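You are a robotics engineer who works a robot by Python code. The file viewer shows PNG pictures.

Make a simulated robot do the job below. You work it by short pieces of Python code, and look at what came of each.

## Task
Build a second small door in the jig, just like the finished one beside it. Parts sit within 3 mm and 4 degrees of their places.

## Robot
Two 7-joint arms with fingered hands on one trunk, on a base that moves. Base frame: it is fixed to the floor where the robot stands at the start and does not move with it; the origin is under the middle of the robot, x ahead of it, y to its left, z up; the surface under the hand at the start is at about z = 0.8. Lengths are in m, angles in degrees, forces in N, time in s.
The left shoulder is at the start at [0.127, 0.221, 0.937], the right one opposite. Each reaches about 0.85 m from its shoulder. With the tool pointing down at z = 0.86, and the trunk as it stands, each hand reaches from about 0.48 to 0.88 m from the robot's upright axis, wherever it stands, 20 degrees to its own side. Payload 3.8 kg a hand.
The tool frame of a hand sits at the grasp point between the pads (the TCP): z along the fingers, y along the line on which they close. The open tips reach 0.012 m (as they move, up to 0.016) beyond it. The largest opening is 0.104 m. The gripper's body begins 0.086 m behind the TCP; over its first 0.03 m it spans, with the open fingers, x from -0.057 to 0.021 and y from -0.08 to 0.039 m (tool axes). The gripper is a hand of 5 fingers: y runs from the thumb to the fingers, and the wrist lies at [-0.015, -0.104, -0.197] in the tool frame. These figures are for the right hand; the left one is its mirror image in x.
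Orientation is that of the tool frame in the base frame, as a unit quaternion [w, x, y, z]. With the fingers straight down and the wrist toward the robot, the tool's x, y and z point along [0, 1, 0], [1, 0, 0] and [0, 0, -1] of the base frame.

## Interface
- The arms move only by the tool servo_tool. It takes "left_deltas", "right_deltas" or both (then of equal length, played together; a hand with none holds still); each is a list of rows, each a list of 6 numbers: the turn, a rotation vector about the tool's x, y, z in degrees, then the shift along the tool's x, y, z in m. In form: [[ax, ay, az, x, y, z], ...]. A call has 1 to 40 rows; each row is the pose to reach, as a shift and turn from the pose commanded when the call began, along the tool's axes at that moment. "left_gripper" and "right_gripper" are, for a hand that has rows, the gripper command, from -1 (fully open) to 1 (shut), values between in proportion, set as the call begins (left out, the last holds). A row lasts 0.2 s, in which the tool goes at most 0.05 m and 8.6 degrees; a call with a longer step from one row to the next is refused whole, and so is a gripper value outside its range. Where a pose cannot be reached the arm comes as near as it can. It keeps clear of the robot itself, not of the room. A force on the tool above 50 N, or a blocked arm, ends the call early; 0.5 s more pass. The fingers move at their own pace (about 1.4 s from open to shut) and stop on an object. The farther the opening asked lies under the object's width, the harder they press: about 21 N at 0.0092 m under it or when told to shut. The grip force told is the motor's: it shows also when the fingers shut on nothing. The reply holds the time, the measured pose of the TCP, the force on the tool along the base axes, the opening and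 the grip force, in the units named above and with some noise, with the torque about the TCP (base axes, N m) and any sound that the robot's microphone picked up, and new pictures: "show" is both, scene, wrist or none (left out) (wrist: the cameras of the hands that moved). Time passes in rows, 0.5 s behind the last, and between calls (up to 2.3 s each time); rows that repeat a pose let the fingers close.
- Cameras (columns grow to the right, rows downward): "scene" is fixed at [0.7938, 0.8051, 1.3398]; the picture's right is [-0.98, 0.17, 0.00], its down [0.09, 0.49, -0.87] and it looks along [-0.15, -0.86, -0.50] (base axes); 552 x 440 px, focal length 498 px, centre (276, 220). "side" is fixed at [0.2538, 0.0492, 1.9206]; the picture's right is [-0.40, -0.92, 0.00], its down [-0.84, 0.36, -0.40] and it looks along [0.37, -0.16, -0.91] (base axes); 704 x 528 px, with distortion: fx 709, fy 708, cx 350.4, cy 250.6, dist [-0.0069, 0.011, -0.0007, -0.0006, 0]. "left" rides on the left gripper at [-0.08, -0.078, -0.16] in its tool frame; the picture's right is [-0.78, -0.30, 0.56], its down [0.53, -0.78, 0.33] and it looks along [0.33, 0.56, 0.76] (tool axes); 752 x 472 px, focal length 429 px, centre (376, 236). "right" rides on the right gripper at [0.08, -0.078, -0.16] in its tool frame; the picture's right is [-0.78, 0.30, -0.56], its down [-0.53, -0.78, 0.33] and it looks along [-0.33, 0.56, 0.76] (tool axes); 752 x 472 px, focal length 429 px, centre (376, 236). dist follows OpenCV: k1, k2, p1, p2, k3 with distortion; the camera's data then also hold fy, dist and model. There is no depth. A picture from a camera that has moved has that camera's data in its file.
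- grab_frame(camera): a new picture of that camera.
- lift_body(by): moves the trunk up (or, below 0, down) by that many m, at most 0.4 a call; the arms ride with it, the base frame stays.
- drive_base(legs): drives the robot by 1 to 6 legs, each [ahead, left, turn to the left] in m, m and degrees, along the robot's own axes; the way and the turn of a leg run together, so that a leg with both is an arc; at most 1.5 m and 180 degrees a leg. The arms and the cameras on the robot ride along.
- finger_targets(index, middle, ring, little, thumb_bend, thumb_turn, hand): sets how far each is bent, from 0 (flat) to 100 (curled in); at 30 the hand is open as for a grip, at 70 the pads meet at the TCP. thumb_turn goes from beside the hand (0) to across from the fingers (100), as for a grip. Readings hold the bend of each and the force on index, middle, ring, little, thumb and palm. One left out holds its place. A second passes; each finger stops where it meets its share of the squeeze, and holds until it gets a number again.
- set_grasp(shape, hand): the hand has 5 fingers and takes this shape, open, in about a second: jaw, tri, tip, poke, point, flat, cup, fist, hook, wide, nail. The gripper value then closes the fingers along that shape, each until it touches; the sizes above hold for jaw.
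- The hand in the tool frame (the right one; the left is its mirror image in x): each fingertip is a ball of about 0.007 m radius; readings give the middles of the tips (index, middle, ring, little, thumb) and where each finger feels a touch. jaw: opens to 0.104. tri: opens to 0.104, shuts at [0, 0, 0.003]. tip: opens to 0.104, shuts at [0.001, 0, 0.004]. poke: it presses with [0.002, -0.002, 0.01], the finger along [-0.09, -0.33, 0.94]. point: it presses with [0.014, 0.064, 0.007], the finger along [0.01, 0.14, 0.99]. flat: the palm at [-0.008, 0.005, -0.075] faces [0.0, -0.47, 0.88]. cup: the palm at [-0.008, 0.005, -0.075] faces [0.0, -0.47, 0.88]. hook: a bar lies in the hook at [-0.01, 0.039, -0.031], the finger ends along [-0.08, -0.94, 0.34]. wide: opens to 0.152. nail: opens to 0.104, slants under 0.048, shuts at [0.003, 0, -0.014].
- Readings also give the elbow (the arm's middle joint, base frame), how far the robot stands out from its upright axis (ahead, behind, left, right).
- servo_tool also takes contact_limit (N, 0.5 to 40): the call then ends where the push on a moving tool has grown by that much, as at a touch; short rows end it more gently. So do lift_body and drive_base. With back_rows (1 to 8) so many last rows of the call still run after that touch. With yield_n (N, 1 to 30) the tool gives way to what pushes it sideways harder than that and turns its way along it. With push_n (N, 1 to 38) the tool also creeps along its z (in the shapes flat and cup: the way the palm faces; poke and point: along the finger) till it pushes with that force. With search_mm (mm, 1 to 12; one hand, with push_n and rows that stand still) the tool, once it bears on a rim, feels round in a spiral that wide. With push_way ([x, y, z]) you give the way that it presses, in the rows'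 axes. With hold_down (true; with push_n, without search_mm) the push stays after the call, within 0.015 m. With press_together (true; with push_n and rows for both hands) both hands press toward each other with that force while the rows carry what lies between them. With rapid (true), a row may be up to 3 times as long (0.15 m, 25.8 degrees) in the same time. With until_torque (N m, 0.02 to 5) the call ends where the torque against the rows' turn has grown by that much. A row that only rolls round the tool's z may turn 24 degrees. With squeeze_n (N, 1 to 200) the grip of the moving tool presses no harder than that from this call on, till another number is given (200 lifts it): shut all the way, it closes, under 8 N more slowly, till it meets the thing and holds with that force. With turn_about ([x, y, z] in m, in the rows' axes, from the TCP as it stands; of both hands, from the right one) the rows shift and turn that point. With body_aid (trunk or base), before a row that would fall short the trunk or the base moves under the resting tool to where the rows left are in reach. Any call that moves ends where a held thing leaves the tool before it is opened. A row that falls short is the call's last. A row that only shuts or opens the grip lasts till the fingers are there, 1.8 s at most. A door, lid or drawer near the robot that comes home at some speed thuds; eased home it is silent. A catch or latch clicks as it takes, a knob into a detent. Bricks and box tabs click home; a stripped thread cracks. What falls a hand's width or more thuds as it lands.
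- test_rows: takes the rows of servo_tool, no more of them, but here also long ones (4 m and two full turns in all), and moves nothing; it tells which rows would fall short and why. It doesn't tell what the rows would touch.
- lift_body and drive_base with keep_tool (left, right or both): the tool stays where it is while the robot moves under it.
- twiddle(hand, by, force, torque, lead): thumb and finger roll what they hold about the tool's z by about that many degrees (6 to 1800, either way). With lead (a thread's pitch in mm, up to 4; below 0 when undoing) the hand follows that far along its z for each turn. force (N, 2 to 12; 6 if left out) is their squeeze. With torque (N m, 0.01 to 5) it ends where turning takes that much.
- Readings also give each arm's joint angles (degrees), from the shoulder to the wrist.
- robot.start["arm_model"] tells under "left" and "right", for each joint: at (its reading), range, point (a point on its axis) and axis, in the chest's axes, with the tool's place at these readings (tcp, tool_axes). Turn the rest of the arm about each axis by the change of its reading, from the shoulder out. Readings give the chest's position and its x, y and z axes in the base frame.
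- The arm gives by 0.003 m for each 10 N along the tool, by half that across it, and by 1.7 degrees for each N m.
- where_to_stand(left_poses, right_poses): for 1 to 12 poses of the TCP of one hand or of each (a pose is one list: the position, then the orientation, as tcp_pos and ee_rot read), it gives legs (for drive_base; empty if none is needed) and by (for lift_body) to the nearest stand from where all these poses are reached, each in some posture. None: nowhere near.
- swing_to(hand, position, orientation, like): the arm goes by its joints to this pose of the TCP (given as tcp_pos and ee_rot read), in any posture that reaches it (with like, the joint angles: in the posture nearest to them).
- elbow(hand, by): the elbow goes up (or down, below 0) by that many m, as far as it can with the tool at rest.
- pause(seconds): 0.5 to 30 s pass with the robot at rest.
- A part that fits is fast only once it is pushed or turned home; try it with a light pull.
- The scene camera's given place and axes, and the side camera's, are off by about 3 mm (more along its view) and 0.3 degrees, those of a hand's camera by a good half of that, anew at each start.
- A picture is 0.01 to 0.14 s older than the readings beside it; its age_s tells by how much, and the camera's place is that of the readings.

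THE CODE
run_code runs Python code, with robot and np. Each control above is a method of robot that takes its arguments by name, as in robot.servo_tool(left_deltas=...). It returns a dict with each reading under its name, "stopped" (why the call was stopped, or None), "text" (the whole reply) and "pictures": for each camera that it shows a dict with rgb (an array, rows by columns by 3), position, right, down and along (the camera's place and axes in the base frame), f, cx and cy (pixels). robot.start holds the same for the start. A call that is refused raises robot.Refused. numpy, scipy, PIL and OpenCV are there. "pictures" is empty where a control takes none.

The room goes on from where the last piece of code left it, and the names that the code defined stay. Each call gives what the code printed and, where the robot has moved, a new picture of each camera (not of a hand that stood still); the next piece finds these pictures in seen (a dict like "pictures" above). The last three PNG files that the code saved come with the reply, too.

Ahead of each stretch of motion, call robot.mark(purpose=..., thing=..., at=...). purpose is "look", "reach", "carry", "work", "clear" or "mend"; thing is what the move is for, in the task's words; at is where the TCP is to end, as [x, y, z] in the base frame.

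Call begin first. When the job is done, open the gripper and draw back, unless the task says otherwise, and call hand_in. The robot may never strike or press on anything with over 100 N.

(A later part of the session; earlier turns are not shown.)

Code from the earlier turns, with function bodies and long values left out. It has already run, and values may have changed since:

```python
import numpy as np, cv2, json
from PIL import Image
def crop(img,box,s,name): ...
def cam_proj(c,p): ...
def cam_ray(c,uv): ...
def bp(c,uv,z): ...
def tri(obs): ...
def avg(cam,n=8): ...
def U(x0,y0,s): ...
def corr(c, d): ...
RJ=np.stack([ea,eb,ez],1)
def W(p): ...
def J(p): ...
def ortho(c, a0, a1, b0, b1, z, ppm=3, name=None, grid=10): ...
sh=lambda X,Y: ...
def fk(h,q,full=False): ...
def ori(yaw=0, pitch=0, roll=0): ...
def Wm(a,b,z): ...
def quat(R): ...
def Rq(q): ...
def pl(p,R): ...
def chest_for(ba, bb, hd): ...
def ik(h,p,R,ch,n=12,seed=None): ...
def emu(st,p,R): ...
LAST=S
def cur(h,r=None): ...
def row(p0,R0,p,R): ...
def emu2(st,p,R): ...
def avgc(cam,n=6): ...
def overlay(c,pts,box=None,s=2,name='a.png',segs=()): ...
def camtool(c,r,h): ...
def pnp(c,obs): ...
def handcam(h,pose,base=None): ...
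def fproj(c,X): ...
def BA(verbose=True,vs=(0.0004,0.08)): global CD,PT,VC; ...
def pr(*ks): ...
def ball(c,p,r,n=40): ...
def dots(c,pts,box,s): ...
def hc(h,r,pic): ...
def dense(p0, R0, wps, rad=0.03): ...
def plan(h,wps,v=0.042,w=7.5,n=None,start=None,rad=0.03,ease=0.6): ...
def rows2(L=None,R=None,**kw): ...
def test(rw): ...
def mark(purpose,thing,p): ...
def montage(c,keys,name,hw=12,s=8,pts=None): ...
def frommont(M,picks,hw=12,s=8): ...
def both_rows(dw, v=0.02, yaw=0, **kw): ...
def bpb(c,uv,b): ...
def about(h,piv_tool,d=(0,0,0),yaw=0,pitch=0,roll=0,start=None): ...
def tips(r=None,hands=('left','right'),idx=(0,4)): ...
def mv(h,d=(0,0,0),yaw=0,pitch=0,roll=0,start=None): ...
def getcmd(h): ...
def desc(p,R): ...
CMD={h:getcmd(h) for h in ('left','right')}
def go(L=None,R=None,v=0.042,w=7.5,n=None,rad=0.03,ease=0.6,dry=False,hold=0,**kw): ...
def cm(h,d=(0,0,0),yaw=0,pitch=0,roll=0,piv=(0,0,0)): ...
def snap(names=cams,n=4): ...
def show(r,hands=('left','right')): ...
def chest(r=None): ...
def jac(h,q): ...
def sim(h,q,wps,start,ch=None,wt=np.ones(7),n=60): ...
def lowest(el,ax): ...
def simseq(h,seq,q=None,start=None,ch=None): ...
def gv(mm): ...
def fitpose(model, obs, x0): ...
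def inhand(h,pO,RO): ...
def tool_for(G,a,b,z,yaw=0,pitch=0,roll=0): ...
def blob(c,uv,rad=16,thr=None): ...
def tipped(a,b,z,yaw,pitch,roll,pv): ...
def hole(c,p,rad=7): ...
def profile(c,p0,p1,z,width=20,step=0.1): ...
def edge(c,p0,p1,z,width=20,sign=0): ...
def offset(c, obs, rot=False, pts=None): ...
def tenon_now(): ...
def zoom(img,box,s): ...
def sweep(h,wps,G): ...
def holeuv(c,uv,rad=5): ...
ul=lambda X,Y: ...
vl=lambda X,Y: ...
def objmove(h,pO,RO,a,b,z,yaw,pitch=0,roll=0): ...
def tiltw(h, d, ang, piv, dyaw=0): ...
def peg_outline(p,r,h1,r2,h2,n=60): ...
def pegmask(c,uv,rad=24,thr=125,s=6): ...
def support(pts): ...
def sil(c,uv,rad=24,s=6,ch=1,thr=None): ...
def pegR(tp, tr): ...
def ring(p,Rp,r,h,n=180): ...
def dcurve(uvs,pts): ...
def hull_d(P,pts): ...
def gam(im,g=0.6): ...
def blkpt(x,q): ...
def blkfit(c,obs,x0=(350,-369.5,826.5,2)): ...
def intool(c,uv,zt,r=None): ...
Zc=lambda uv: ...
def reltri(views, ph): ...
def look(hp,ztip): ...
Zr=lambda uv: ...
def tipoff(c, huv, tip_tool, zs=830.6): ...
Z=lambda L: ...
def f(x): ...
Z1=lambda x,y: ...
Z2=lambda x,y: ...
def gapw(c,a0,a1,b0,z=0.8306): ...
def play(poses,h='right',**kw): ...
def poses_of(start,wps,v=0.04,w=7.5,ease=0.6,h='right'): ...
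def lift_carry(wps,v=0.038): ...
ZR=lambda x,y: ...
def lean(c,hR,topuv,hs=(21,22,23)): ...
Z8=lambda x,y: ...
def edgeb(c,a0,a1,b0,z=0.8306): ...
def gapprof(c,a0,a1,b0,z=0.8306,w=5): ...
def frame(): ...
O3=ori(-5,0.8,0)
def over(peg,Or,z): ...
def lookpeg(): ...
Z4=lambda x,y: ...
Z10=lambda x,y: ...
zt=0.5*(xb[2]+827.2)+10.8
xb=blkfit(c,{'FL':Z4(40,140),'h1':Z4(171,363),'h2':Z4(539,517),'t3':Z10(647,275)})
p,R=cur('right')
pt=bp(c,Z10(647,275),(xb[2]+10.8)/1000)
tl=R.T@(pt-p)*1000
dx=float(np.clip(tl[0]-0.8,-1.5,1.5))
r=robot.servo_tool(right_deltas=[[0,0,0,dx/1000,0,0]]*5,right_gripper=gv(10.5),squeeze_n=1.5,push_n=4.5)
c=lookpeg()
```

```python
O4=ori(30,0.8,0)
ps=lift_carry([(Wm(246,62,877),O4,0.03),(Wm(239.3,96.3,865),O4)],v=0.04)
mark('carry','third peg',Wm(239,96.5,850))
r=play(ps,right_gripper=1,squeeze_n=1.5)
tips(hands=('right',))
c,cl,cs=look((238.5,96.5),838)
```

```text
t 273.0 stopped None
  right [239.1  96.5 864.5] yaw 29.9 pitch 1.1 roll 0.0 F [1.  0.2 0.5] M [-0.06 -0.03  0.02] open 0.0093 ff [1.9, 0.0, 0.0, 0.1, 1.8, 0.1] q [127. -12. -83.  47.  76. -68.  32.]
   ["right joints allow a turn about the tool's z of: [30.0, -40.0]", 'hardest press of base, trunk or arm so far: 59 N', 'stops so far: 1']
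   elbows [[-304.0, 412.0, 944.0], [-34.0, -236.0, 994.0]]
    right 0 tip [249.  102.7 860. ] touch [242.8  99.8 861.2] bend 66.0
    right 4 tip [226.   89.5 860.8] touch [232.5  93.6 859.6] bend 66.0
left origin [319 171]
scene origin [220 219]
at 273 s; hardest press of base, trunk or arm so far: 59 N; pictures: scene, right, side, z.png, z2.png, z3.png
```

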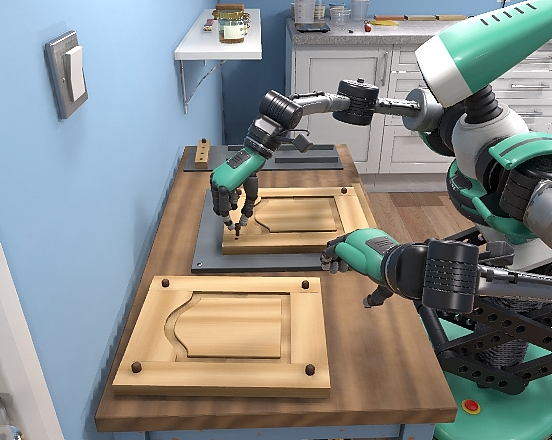

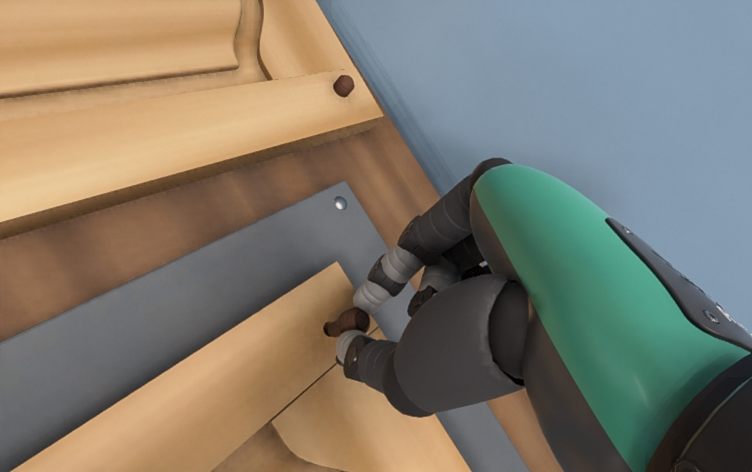

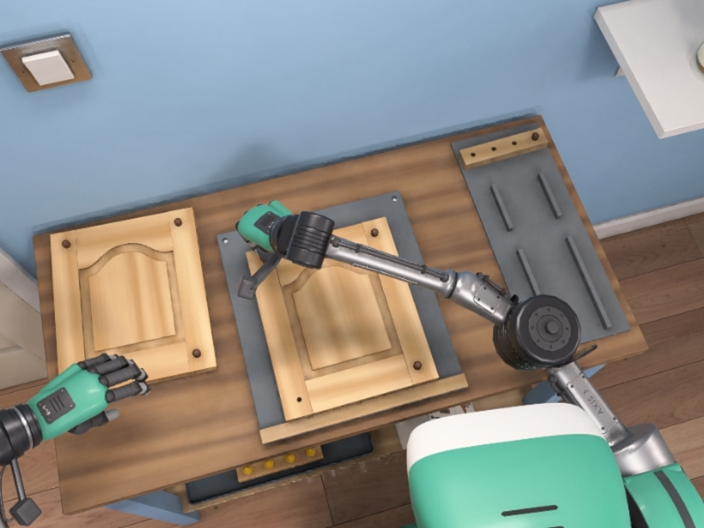

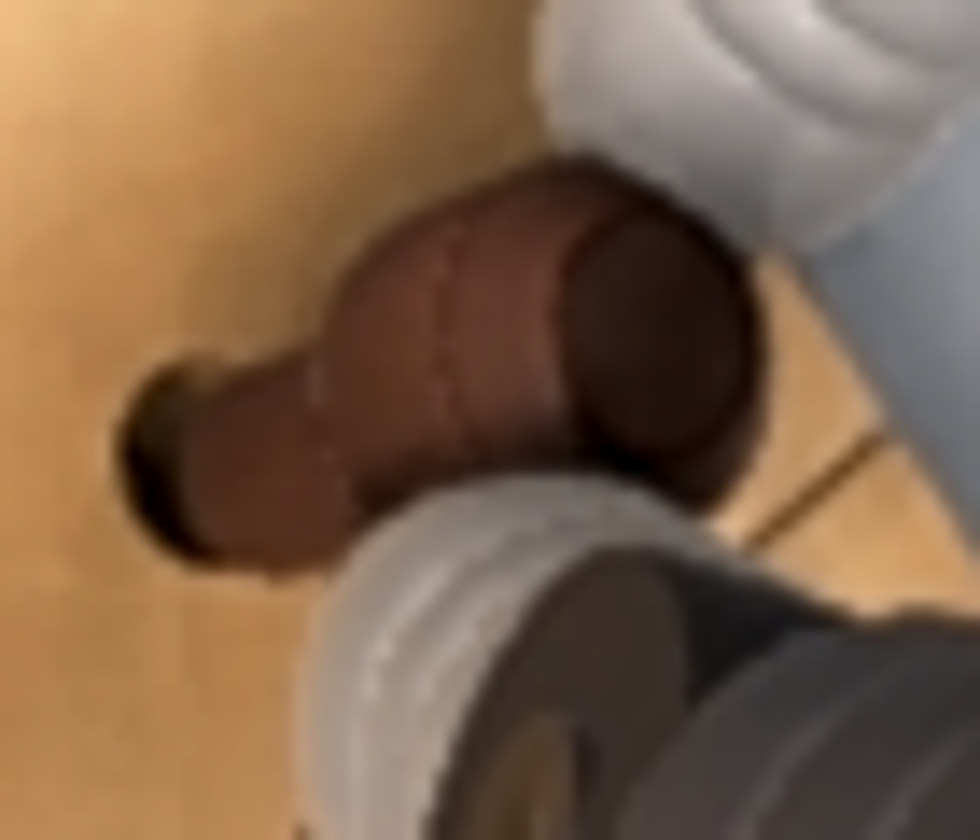

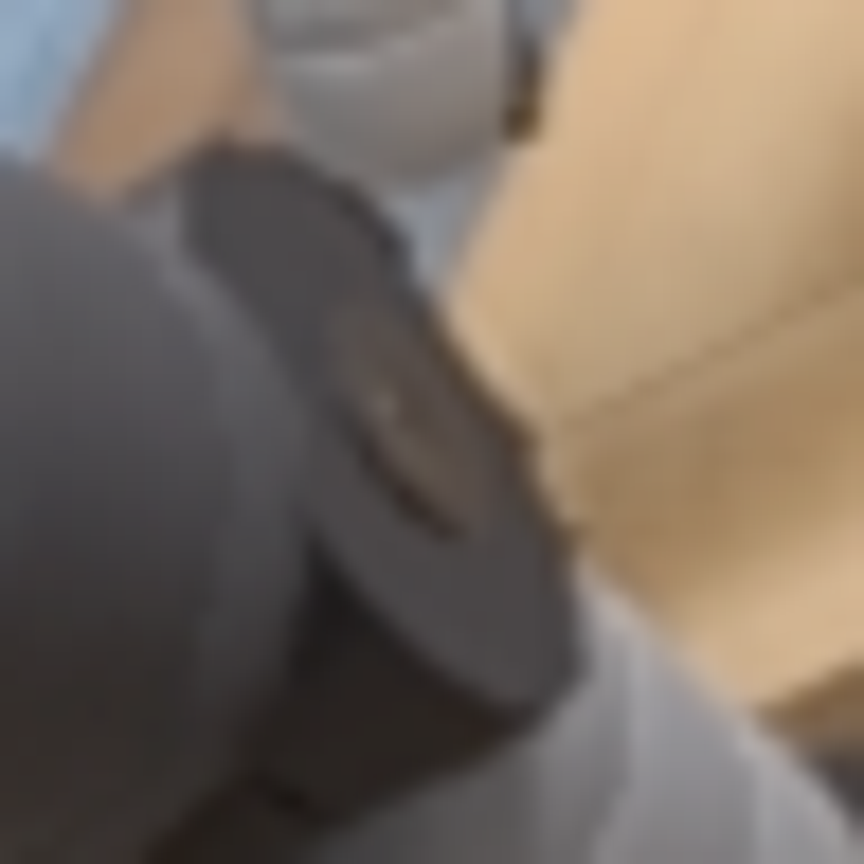

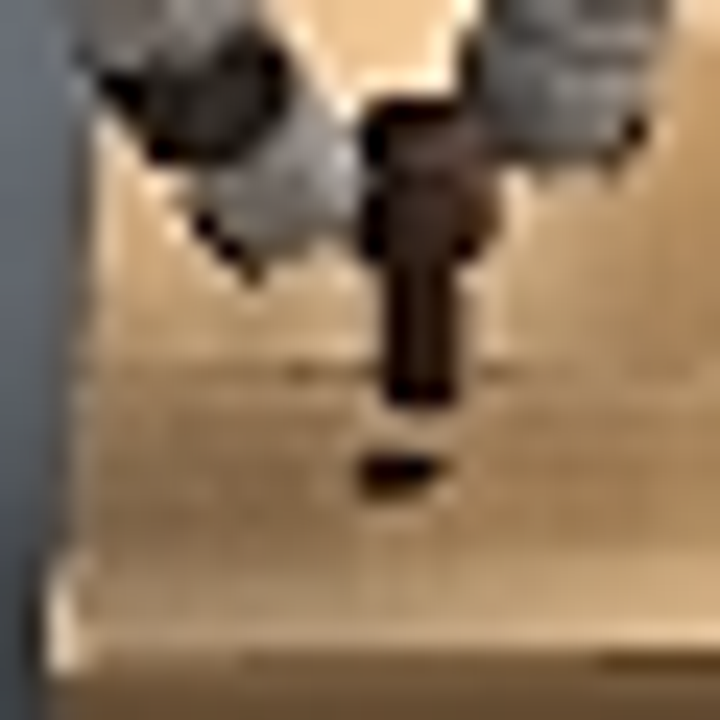

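```python
hR=ZR(214,460); ph=bp(c,hR,0.8306); print('hole by right cam',np.round(J(ph)*1000,1))
d,res=reltri([(c,hR,ZR(282,470),1),(cs,(236.6,238.75),(237.5,235.2),1)],ph); print(d,res)
p,R=cur('right'); tl=intool(c,ZR(282,470),28.0); tp=intool(c,ZR(655,332),0.9); print('end',np.round(tl,1),'top',np.round(tp,1))
d2=tipoff(c,hR,tl)
dd=RJ.T@R@(tp-tl); print('lean a %.1f b %.1f'%(np.degrees(np.arctan2(dd[0],dd[2])),np.degrees(np.arctan2(dd[1],dd[2]))))
g=0.5*(-d+d2); print(g)
pm=J(p)*1000
r=go(R=[(Wm(pm[0]+g[0],pm[1]+g[1],pm[2]+g[2]+1.8),O4)],n=2)
c,cl,cs=look((238.5,96.5),838)
```

```text
hole by right cam [240.   96.6 830.6]
[-2.1611 -0.6545  7.4371] [ 0.03 -0.01  0.09  0.06]
end [-0.6 -1.2 28. ] top [ 0.6 -1.9  0.9]
hole [240.02  96.57 830.6 ] end [238.75  95.67 836.48] to go [ 1.27  0.9  -5.88]
lean a -3.5 b 0.7
[ 1.7158  0.7759 -6.6595]
t 273.8 stopped None
  right [239.2  98.5 858.9] yaw 29.9 pitch 1.1 roll -0.1 F [-0.9  0.9 -1. ] M [-0.02 -0.    0.01] open 0.0093 ff [1.9, 0.0, 0.0, 0.1, 1.7, 0.0] q [126. -13. -85.  46.  77. -67.  32.]
   ["right joints allow a turn about the tool's z of: [30.0, -40.0]", 'hardest press of base, trunk or arm so far: 59 N', 'stops so far: 1']
   elbows [[-309.0, 411.0, 945.0], [-34.0, -233.0, 998.0]]
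left origin [320 172]
scene origin [220 219]
at 274 s; hardest press of base, trunk or arm so far: 59 N; pictures: scene, right, side, z.png, z2.png, z3.png
```

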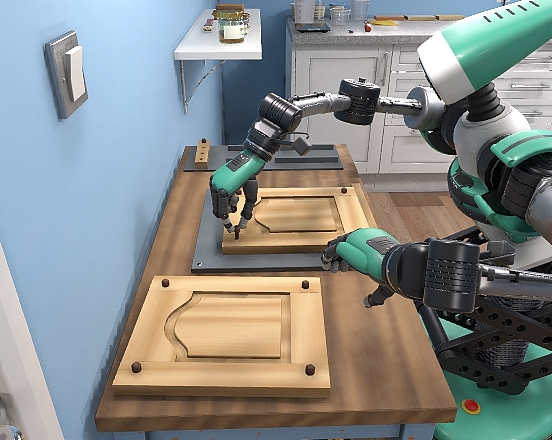

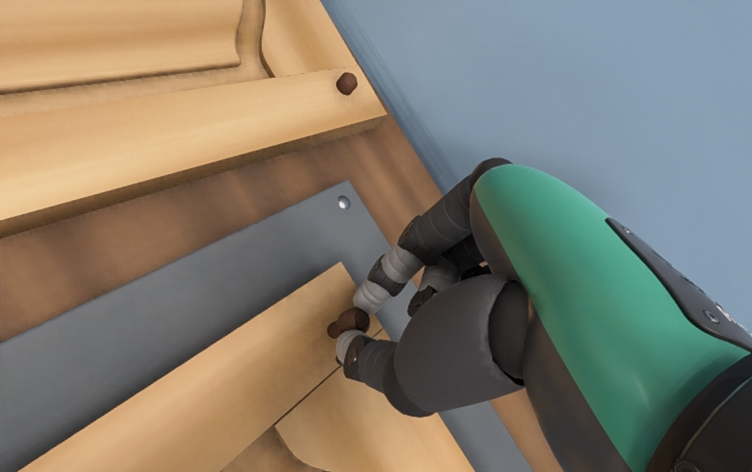

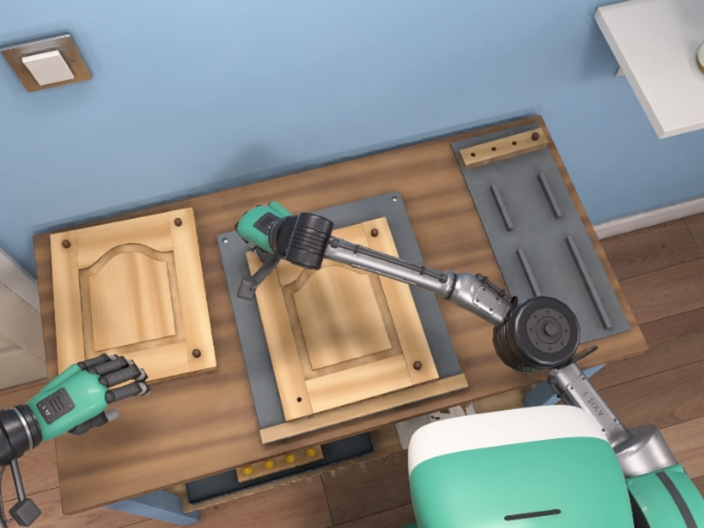

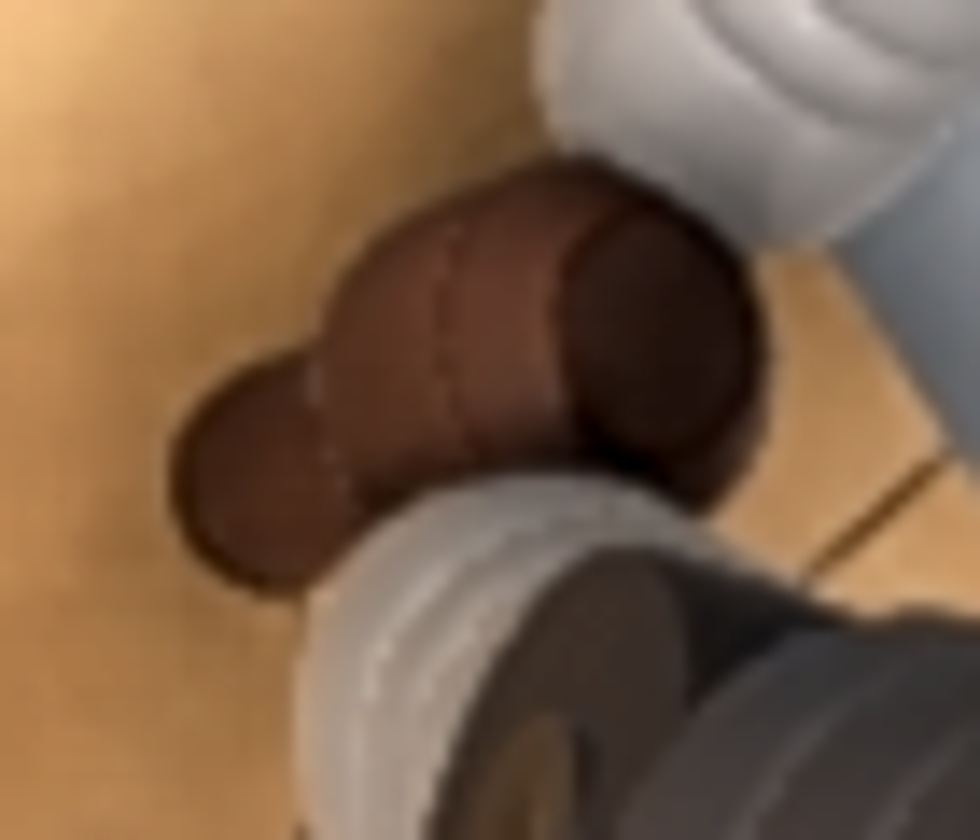

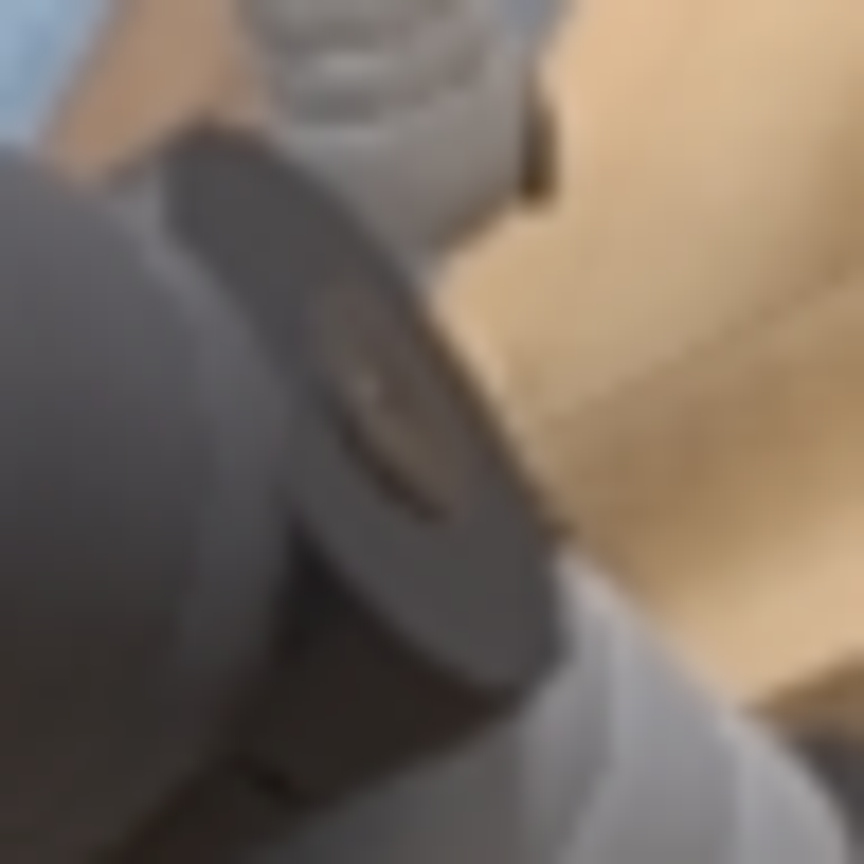

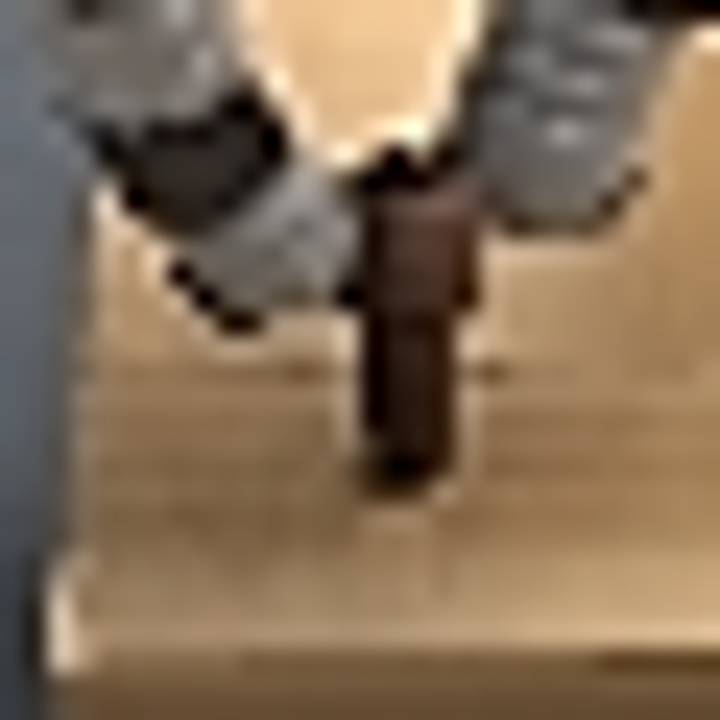

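```python
hR=ZR(269,496); ph=bp(c,hR,0.8306)
for hgt in (0.5,1.0,1.5,2.0): print(hgt,np.round(J(ph)*1000-J(bp(c,ZR(282,470),0.8306+hgt/1000))*1000,2))
mark('work','third peg',Wm(240,97.5,851))
r=play([(Wm(240.2,97.5,z),O4) for z in (858.6,857.0,855.0)])
c,cl,cs=look((238.5,96.5),838); tips(hands=('right',))
```

```text
0.5 [-0.71 -0.52 -0.5 ]
1.0 [-0.42 -0.6  -1.  ]
1.5 [-0.13 -0.68 -1.5 ]
2.0 [ 0.16 -0.76 -2.  ]
t 274.9 stopped None
  right [241.5  96.7 855.7] yaw 29.9 pitch 1.1 roll 0.0 F [ 0.2  0.  -0.1] M [0.01 0.03 0.  ] open 0.0093 ff [1.7, 0.0, 0.1, 0.0, 1.8, 0.0] q [125. -12. -85.  47.  77. -66.  32.]
   ["right joints allow a turn about the tool's z of: [30.0, -40.0]", 'hardest press of base, trunk or arm so far: 59 N', 'stops so far: 1']
   elbows [[-306.0, 413.0, 944.0], [-34.0, -234.0, 995.0]]
left origin [319 171]
scene origin [220 219]
    right 0 tip [249.6 102.8 852.2] touch [245.1 100.3 851.7] bend 67.0
    right 4 tip [228.3  89.8 852. ] touch [234.5  95.7 853. ] bend 66.0
at 275 s; hardest press of base, trunk or arm so far: 59 N; pictures: scene, right, side, z.png, z2.png, z3.png
```

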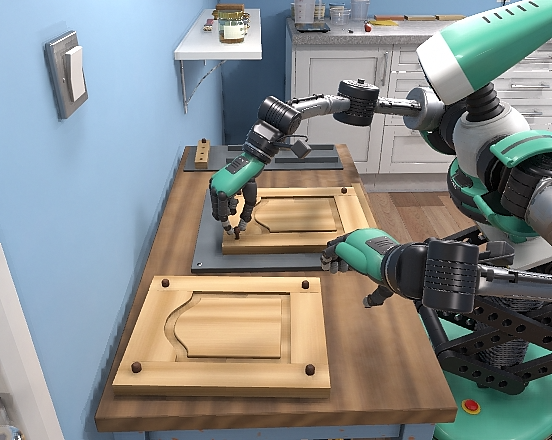

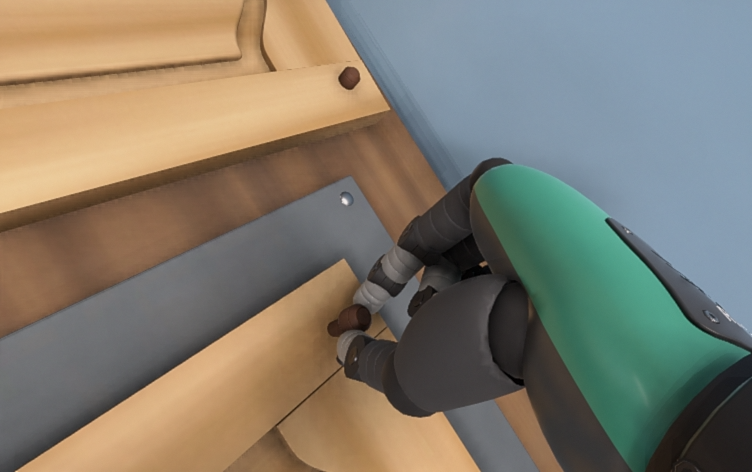

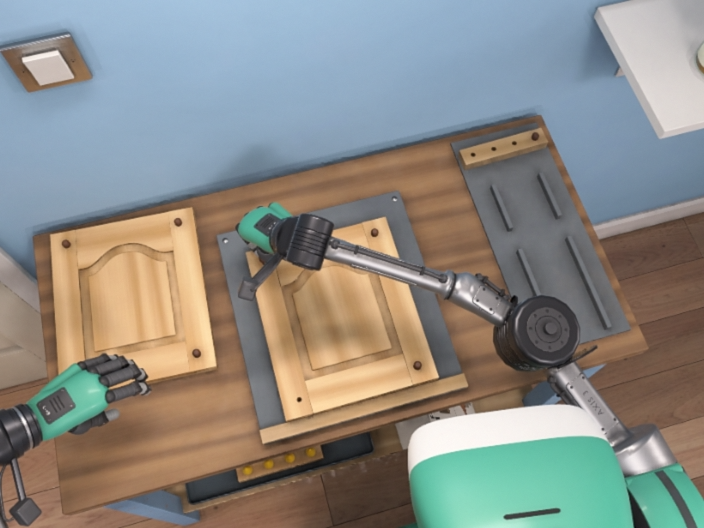

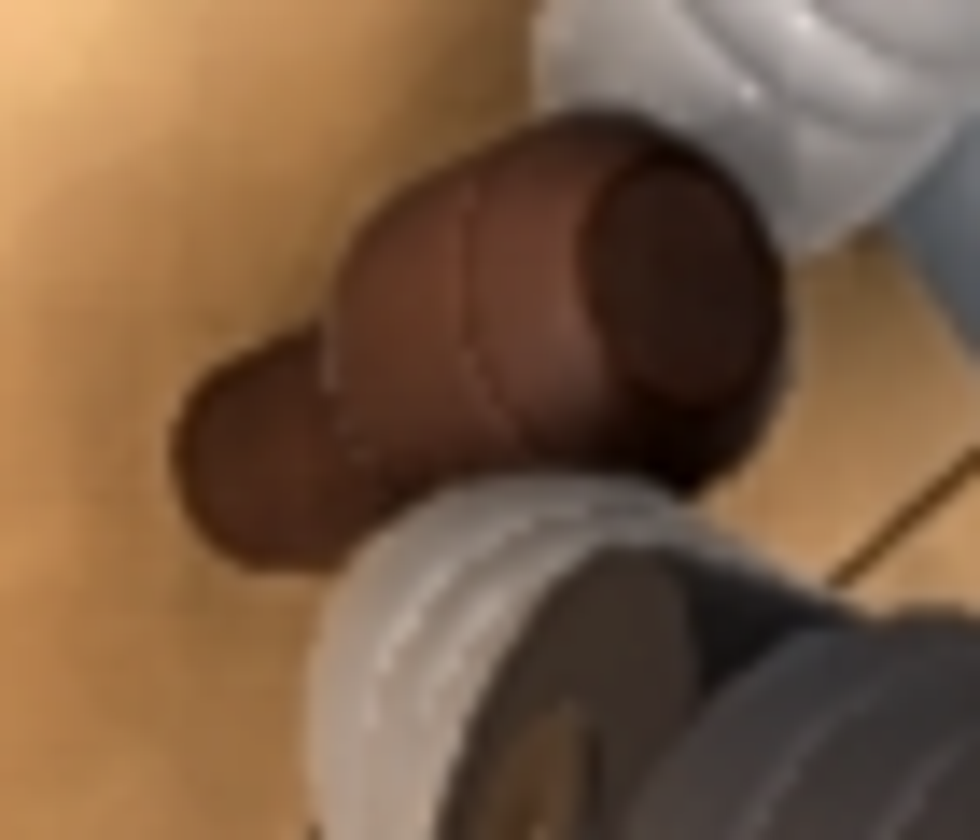

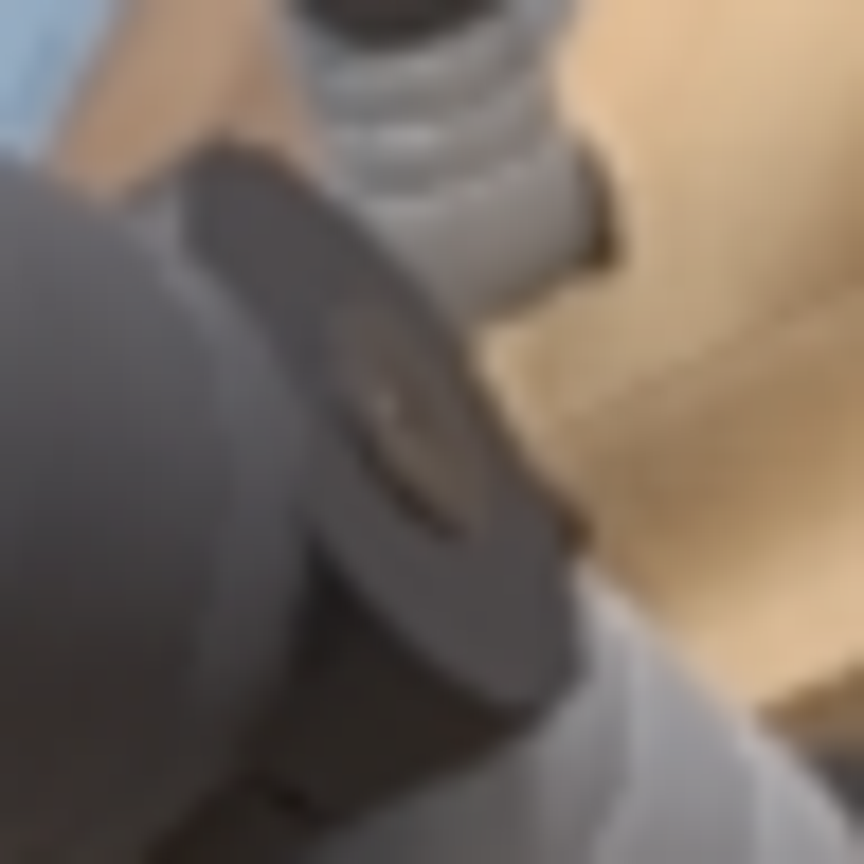

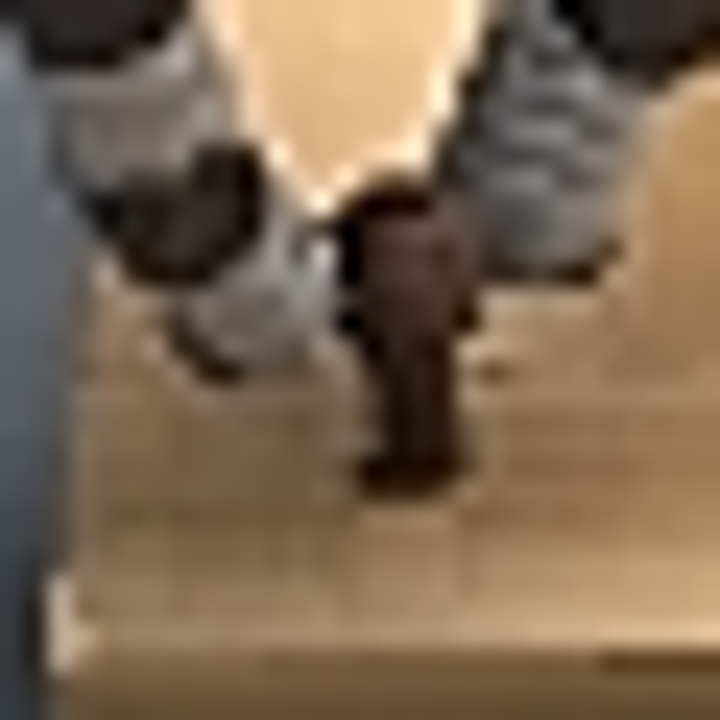

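```python
c=hc('right',LAST,avgc('right',20))
o=ortho(c,222,272,76,128,0.8306,18,grid=5); Image.fromarray(gam(o,0.7)).save('z.png')
q=c['rgb'][314:344,322:352].astype(float)
Image.fromarray(np.clip((q-10)*255/100,0,255).astype(np.uint8)).resize((900,900),Image.BICUBIC).save('z2.png')
print(desc(*CMD['right']),desc(*cur('right')))
```

```text
[240.2  97.5 855. ] yaw 30.00 pitch 0.80 roll 0.00 [241.5  96.7 855.7] yaw 29.86 pitch 1.08 roll 0.04
at 275 s; hardest press of base, trunk or arm so far: 59 N; pictures: z.png, z2.png
```

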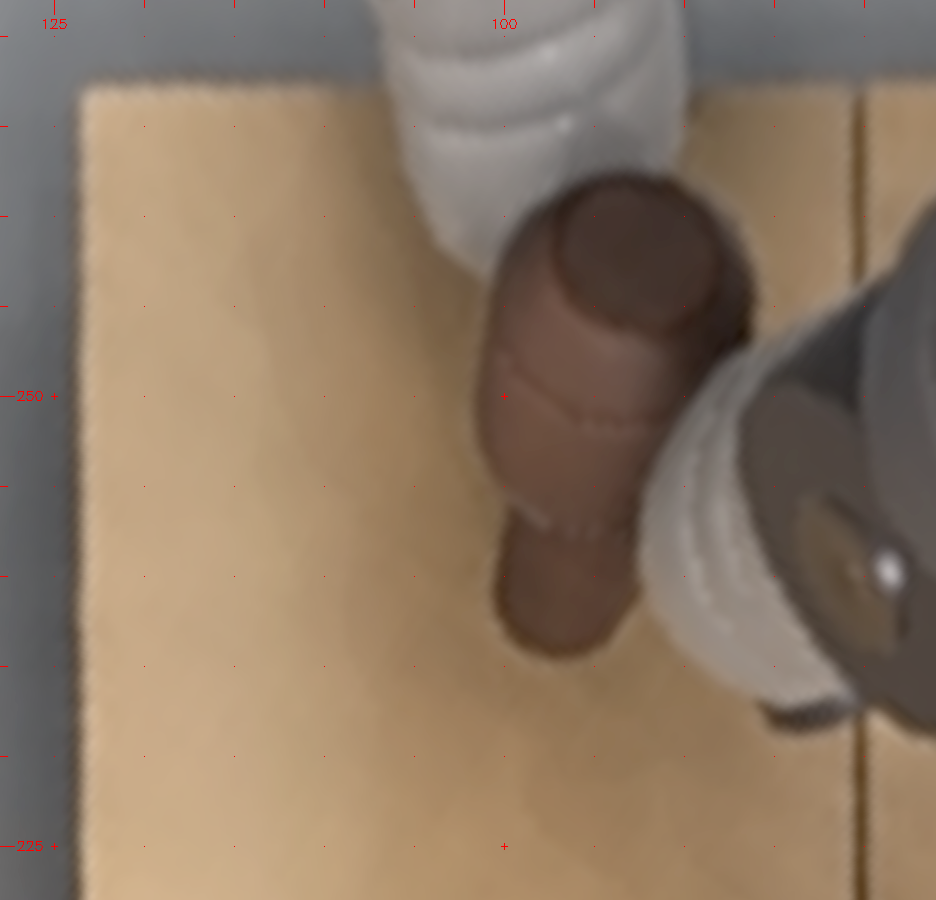

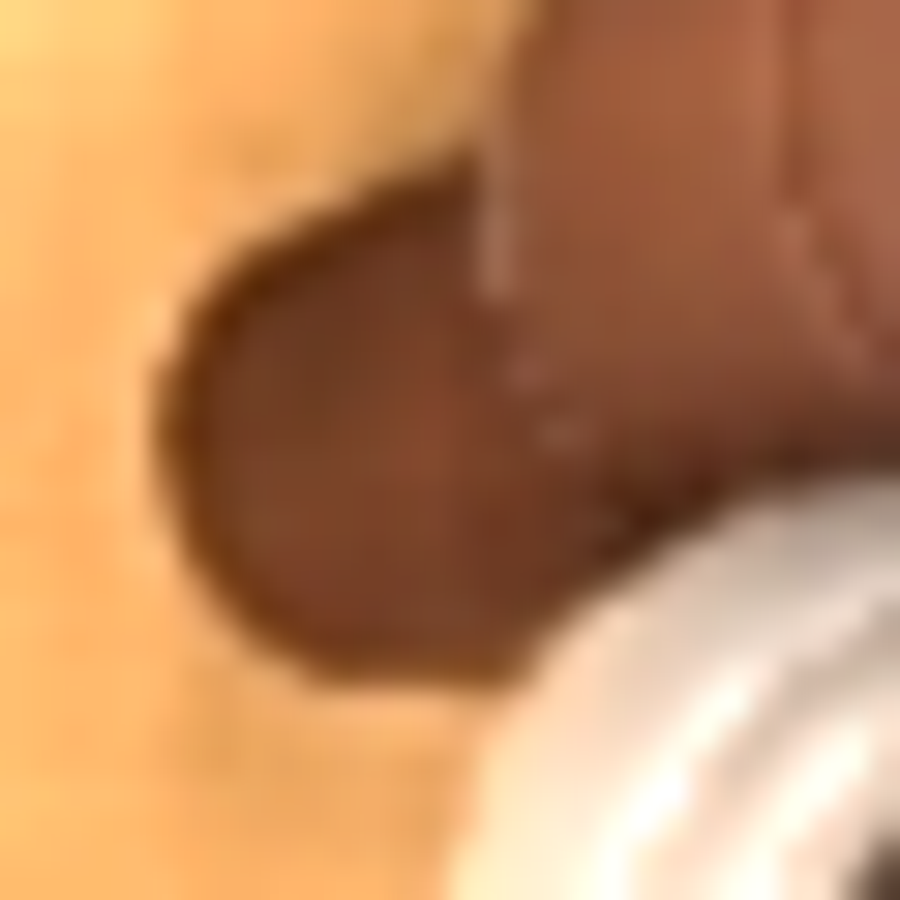

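```python
r=play([(Wm(240.6,97.2,856.2),O4),(Wm(242.6,96.0,856.0),O4)])
def orth(box,n=14):
    c=hc('right',LAST,avgc('right',n)); o=ortho(c,*box,0.8306,18,grid=5); Image.fromarray(gam(o,0.7)).save('z.png'); return c
c=orth((222,272,76,128))
cs=snap(('scene',),12)['scene']; crop(cs['rgb'],(220,219,250,249),24,'z3.png')
```

```text
t 275.6 stopped None
  right [242.6  96.7 855.5] yaw 29.9 pitch 1.1 roll 0.0 F [ 0.2 -0.4 -1. ] M [ 0.02 -0.01 -0.06] open 0.0093 ff [1.7, 0.0, 0.0, 0.0, 1.5, 0.0] q [125. -12. -85.  46.  77. -66.  32.]
   ["right joints allow a turn about the tool's z of: [30.0, -40.0]", 'hardest press of base, trunk or arm so far: 59 N', 'stops so far: 1']
   elbows [[-306.0, 413.0, 944.0], [-34.0, -231.0, 995.0]]
at 276 s; hardest press of base, trunk or arm so far: 59 N; pictures: scene, side, z.png, z3.png
```

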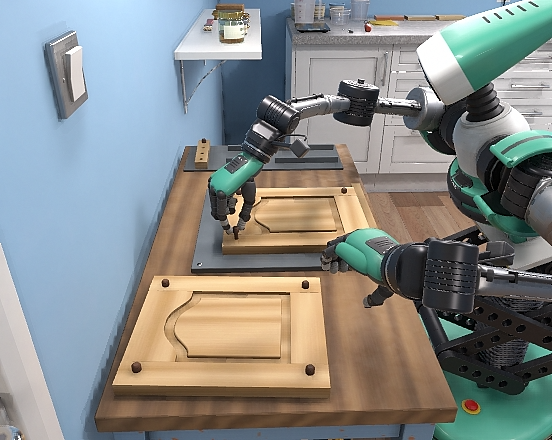

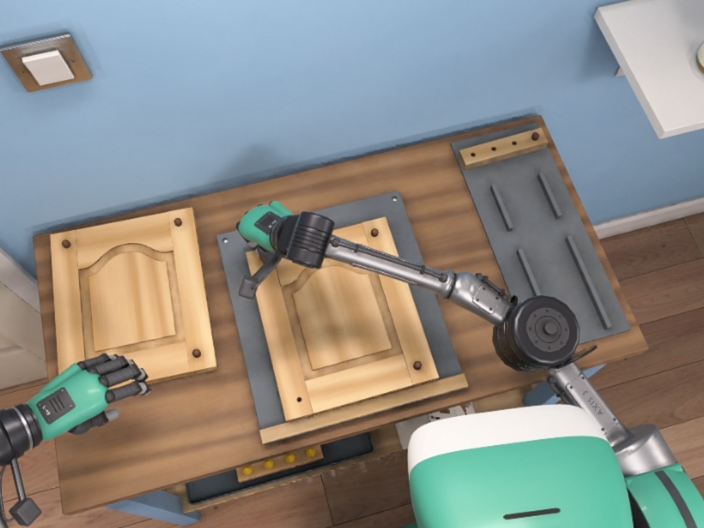

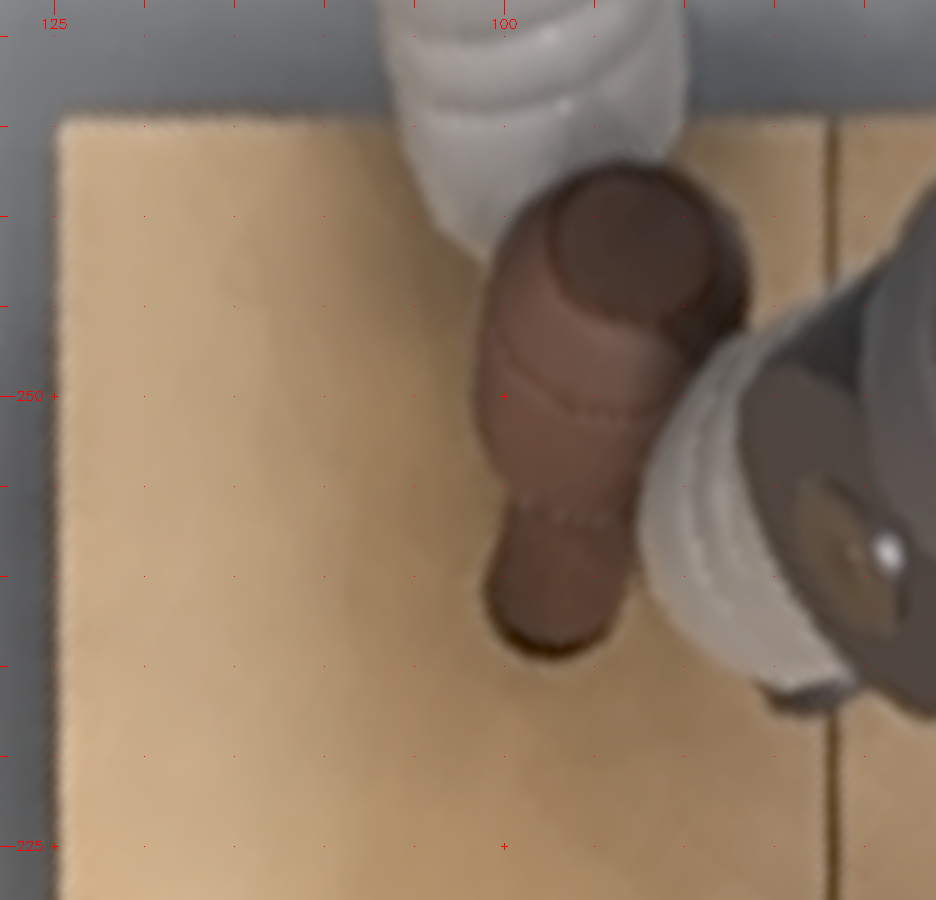

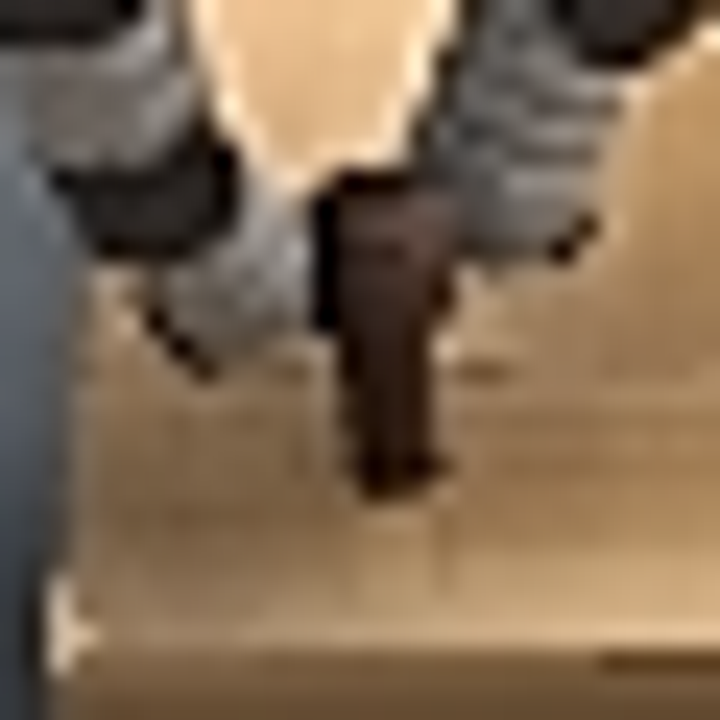

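```python
r=play([(Wm(*x),O4) for x in ((242.4,96.1,855.7),(242.2,96.2,855.2),(242.1,96.2,854.3),(242.1,96.2,853.2),(242.1,96.2,852.0))])
c=orth((222,272,76,128))
cs=snap(('scene',),12)['scene']; crop(cs['rgb'],(220,219,250,249),24,'z3.png')
q=c['rgb'][296:356,315:385].astype(float)
Image.fromarray(np.clip((q-10)*255/170,0,255).astype(np.uint8)).resize((70*14,60*14),Image.BICUBIC).save('z2.png')
```

```text
t 276.9 stopped None
  right [242.4  96.4 852.3] yaw 29.9 pitch 1.1 roll 0.0 F [-0.3  0.3  0.8] M [ 0.   -0.01  0.01] open 0.0093 ff [1.7, 0.0, 0.0, 0.1, 1.7, 0.0] q [125. -12. -85.  46.  76. -66.  32.]
   ["right joints allow a turn about the tool's z of: [30.0, -40.0]", 'hardest press of base, trunk or arm so far: 59 N', 'stops so far: 1']
   elbows [[-306.0, 413.0, 944.0], [-37.0, -235.0, 996.0]]
at 277 s; hardest press of base, trunk or arm so far: 59 N; pictures: scene, right, side, z.png, z3.png, z2.png
```

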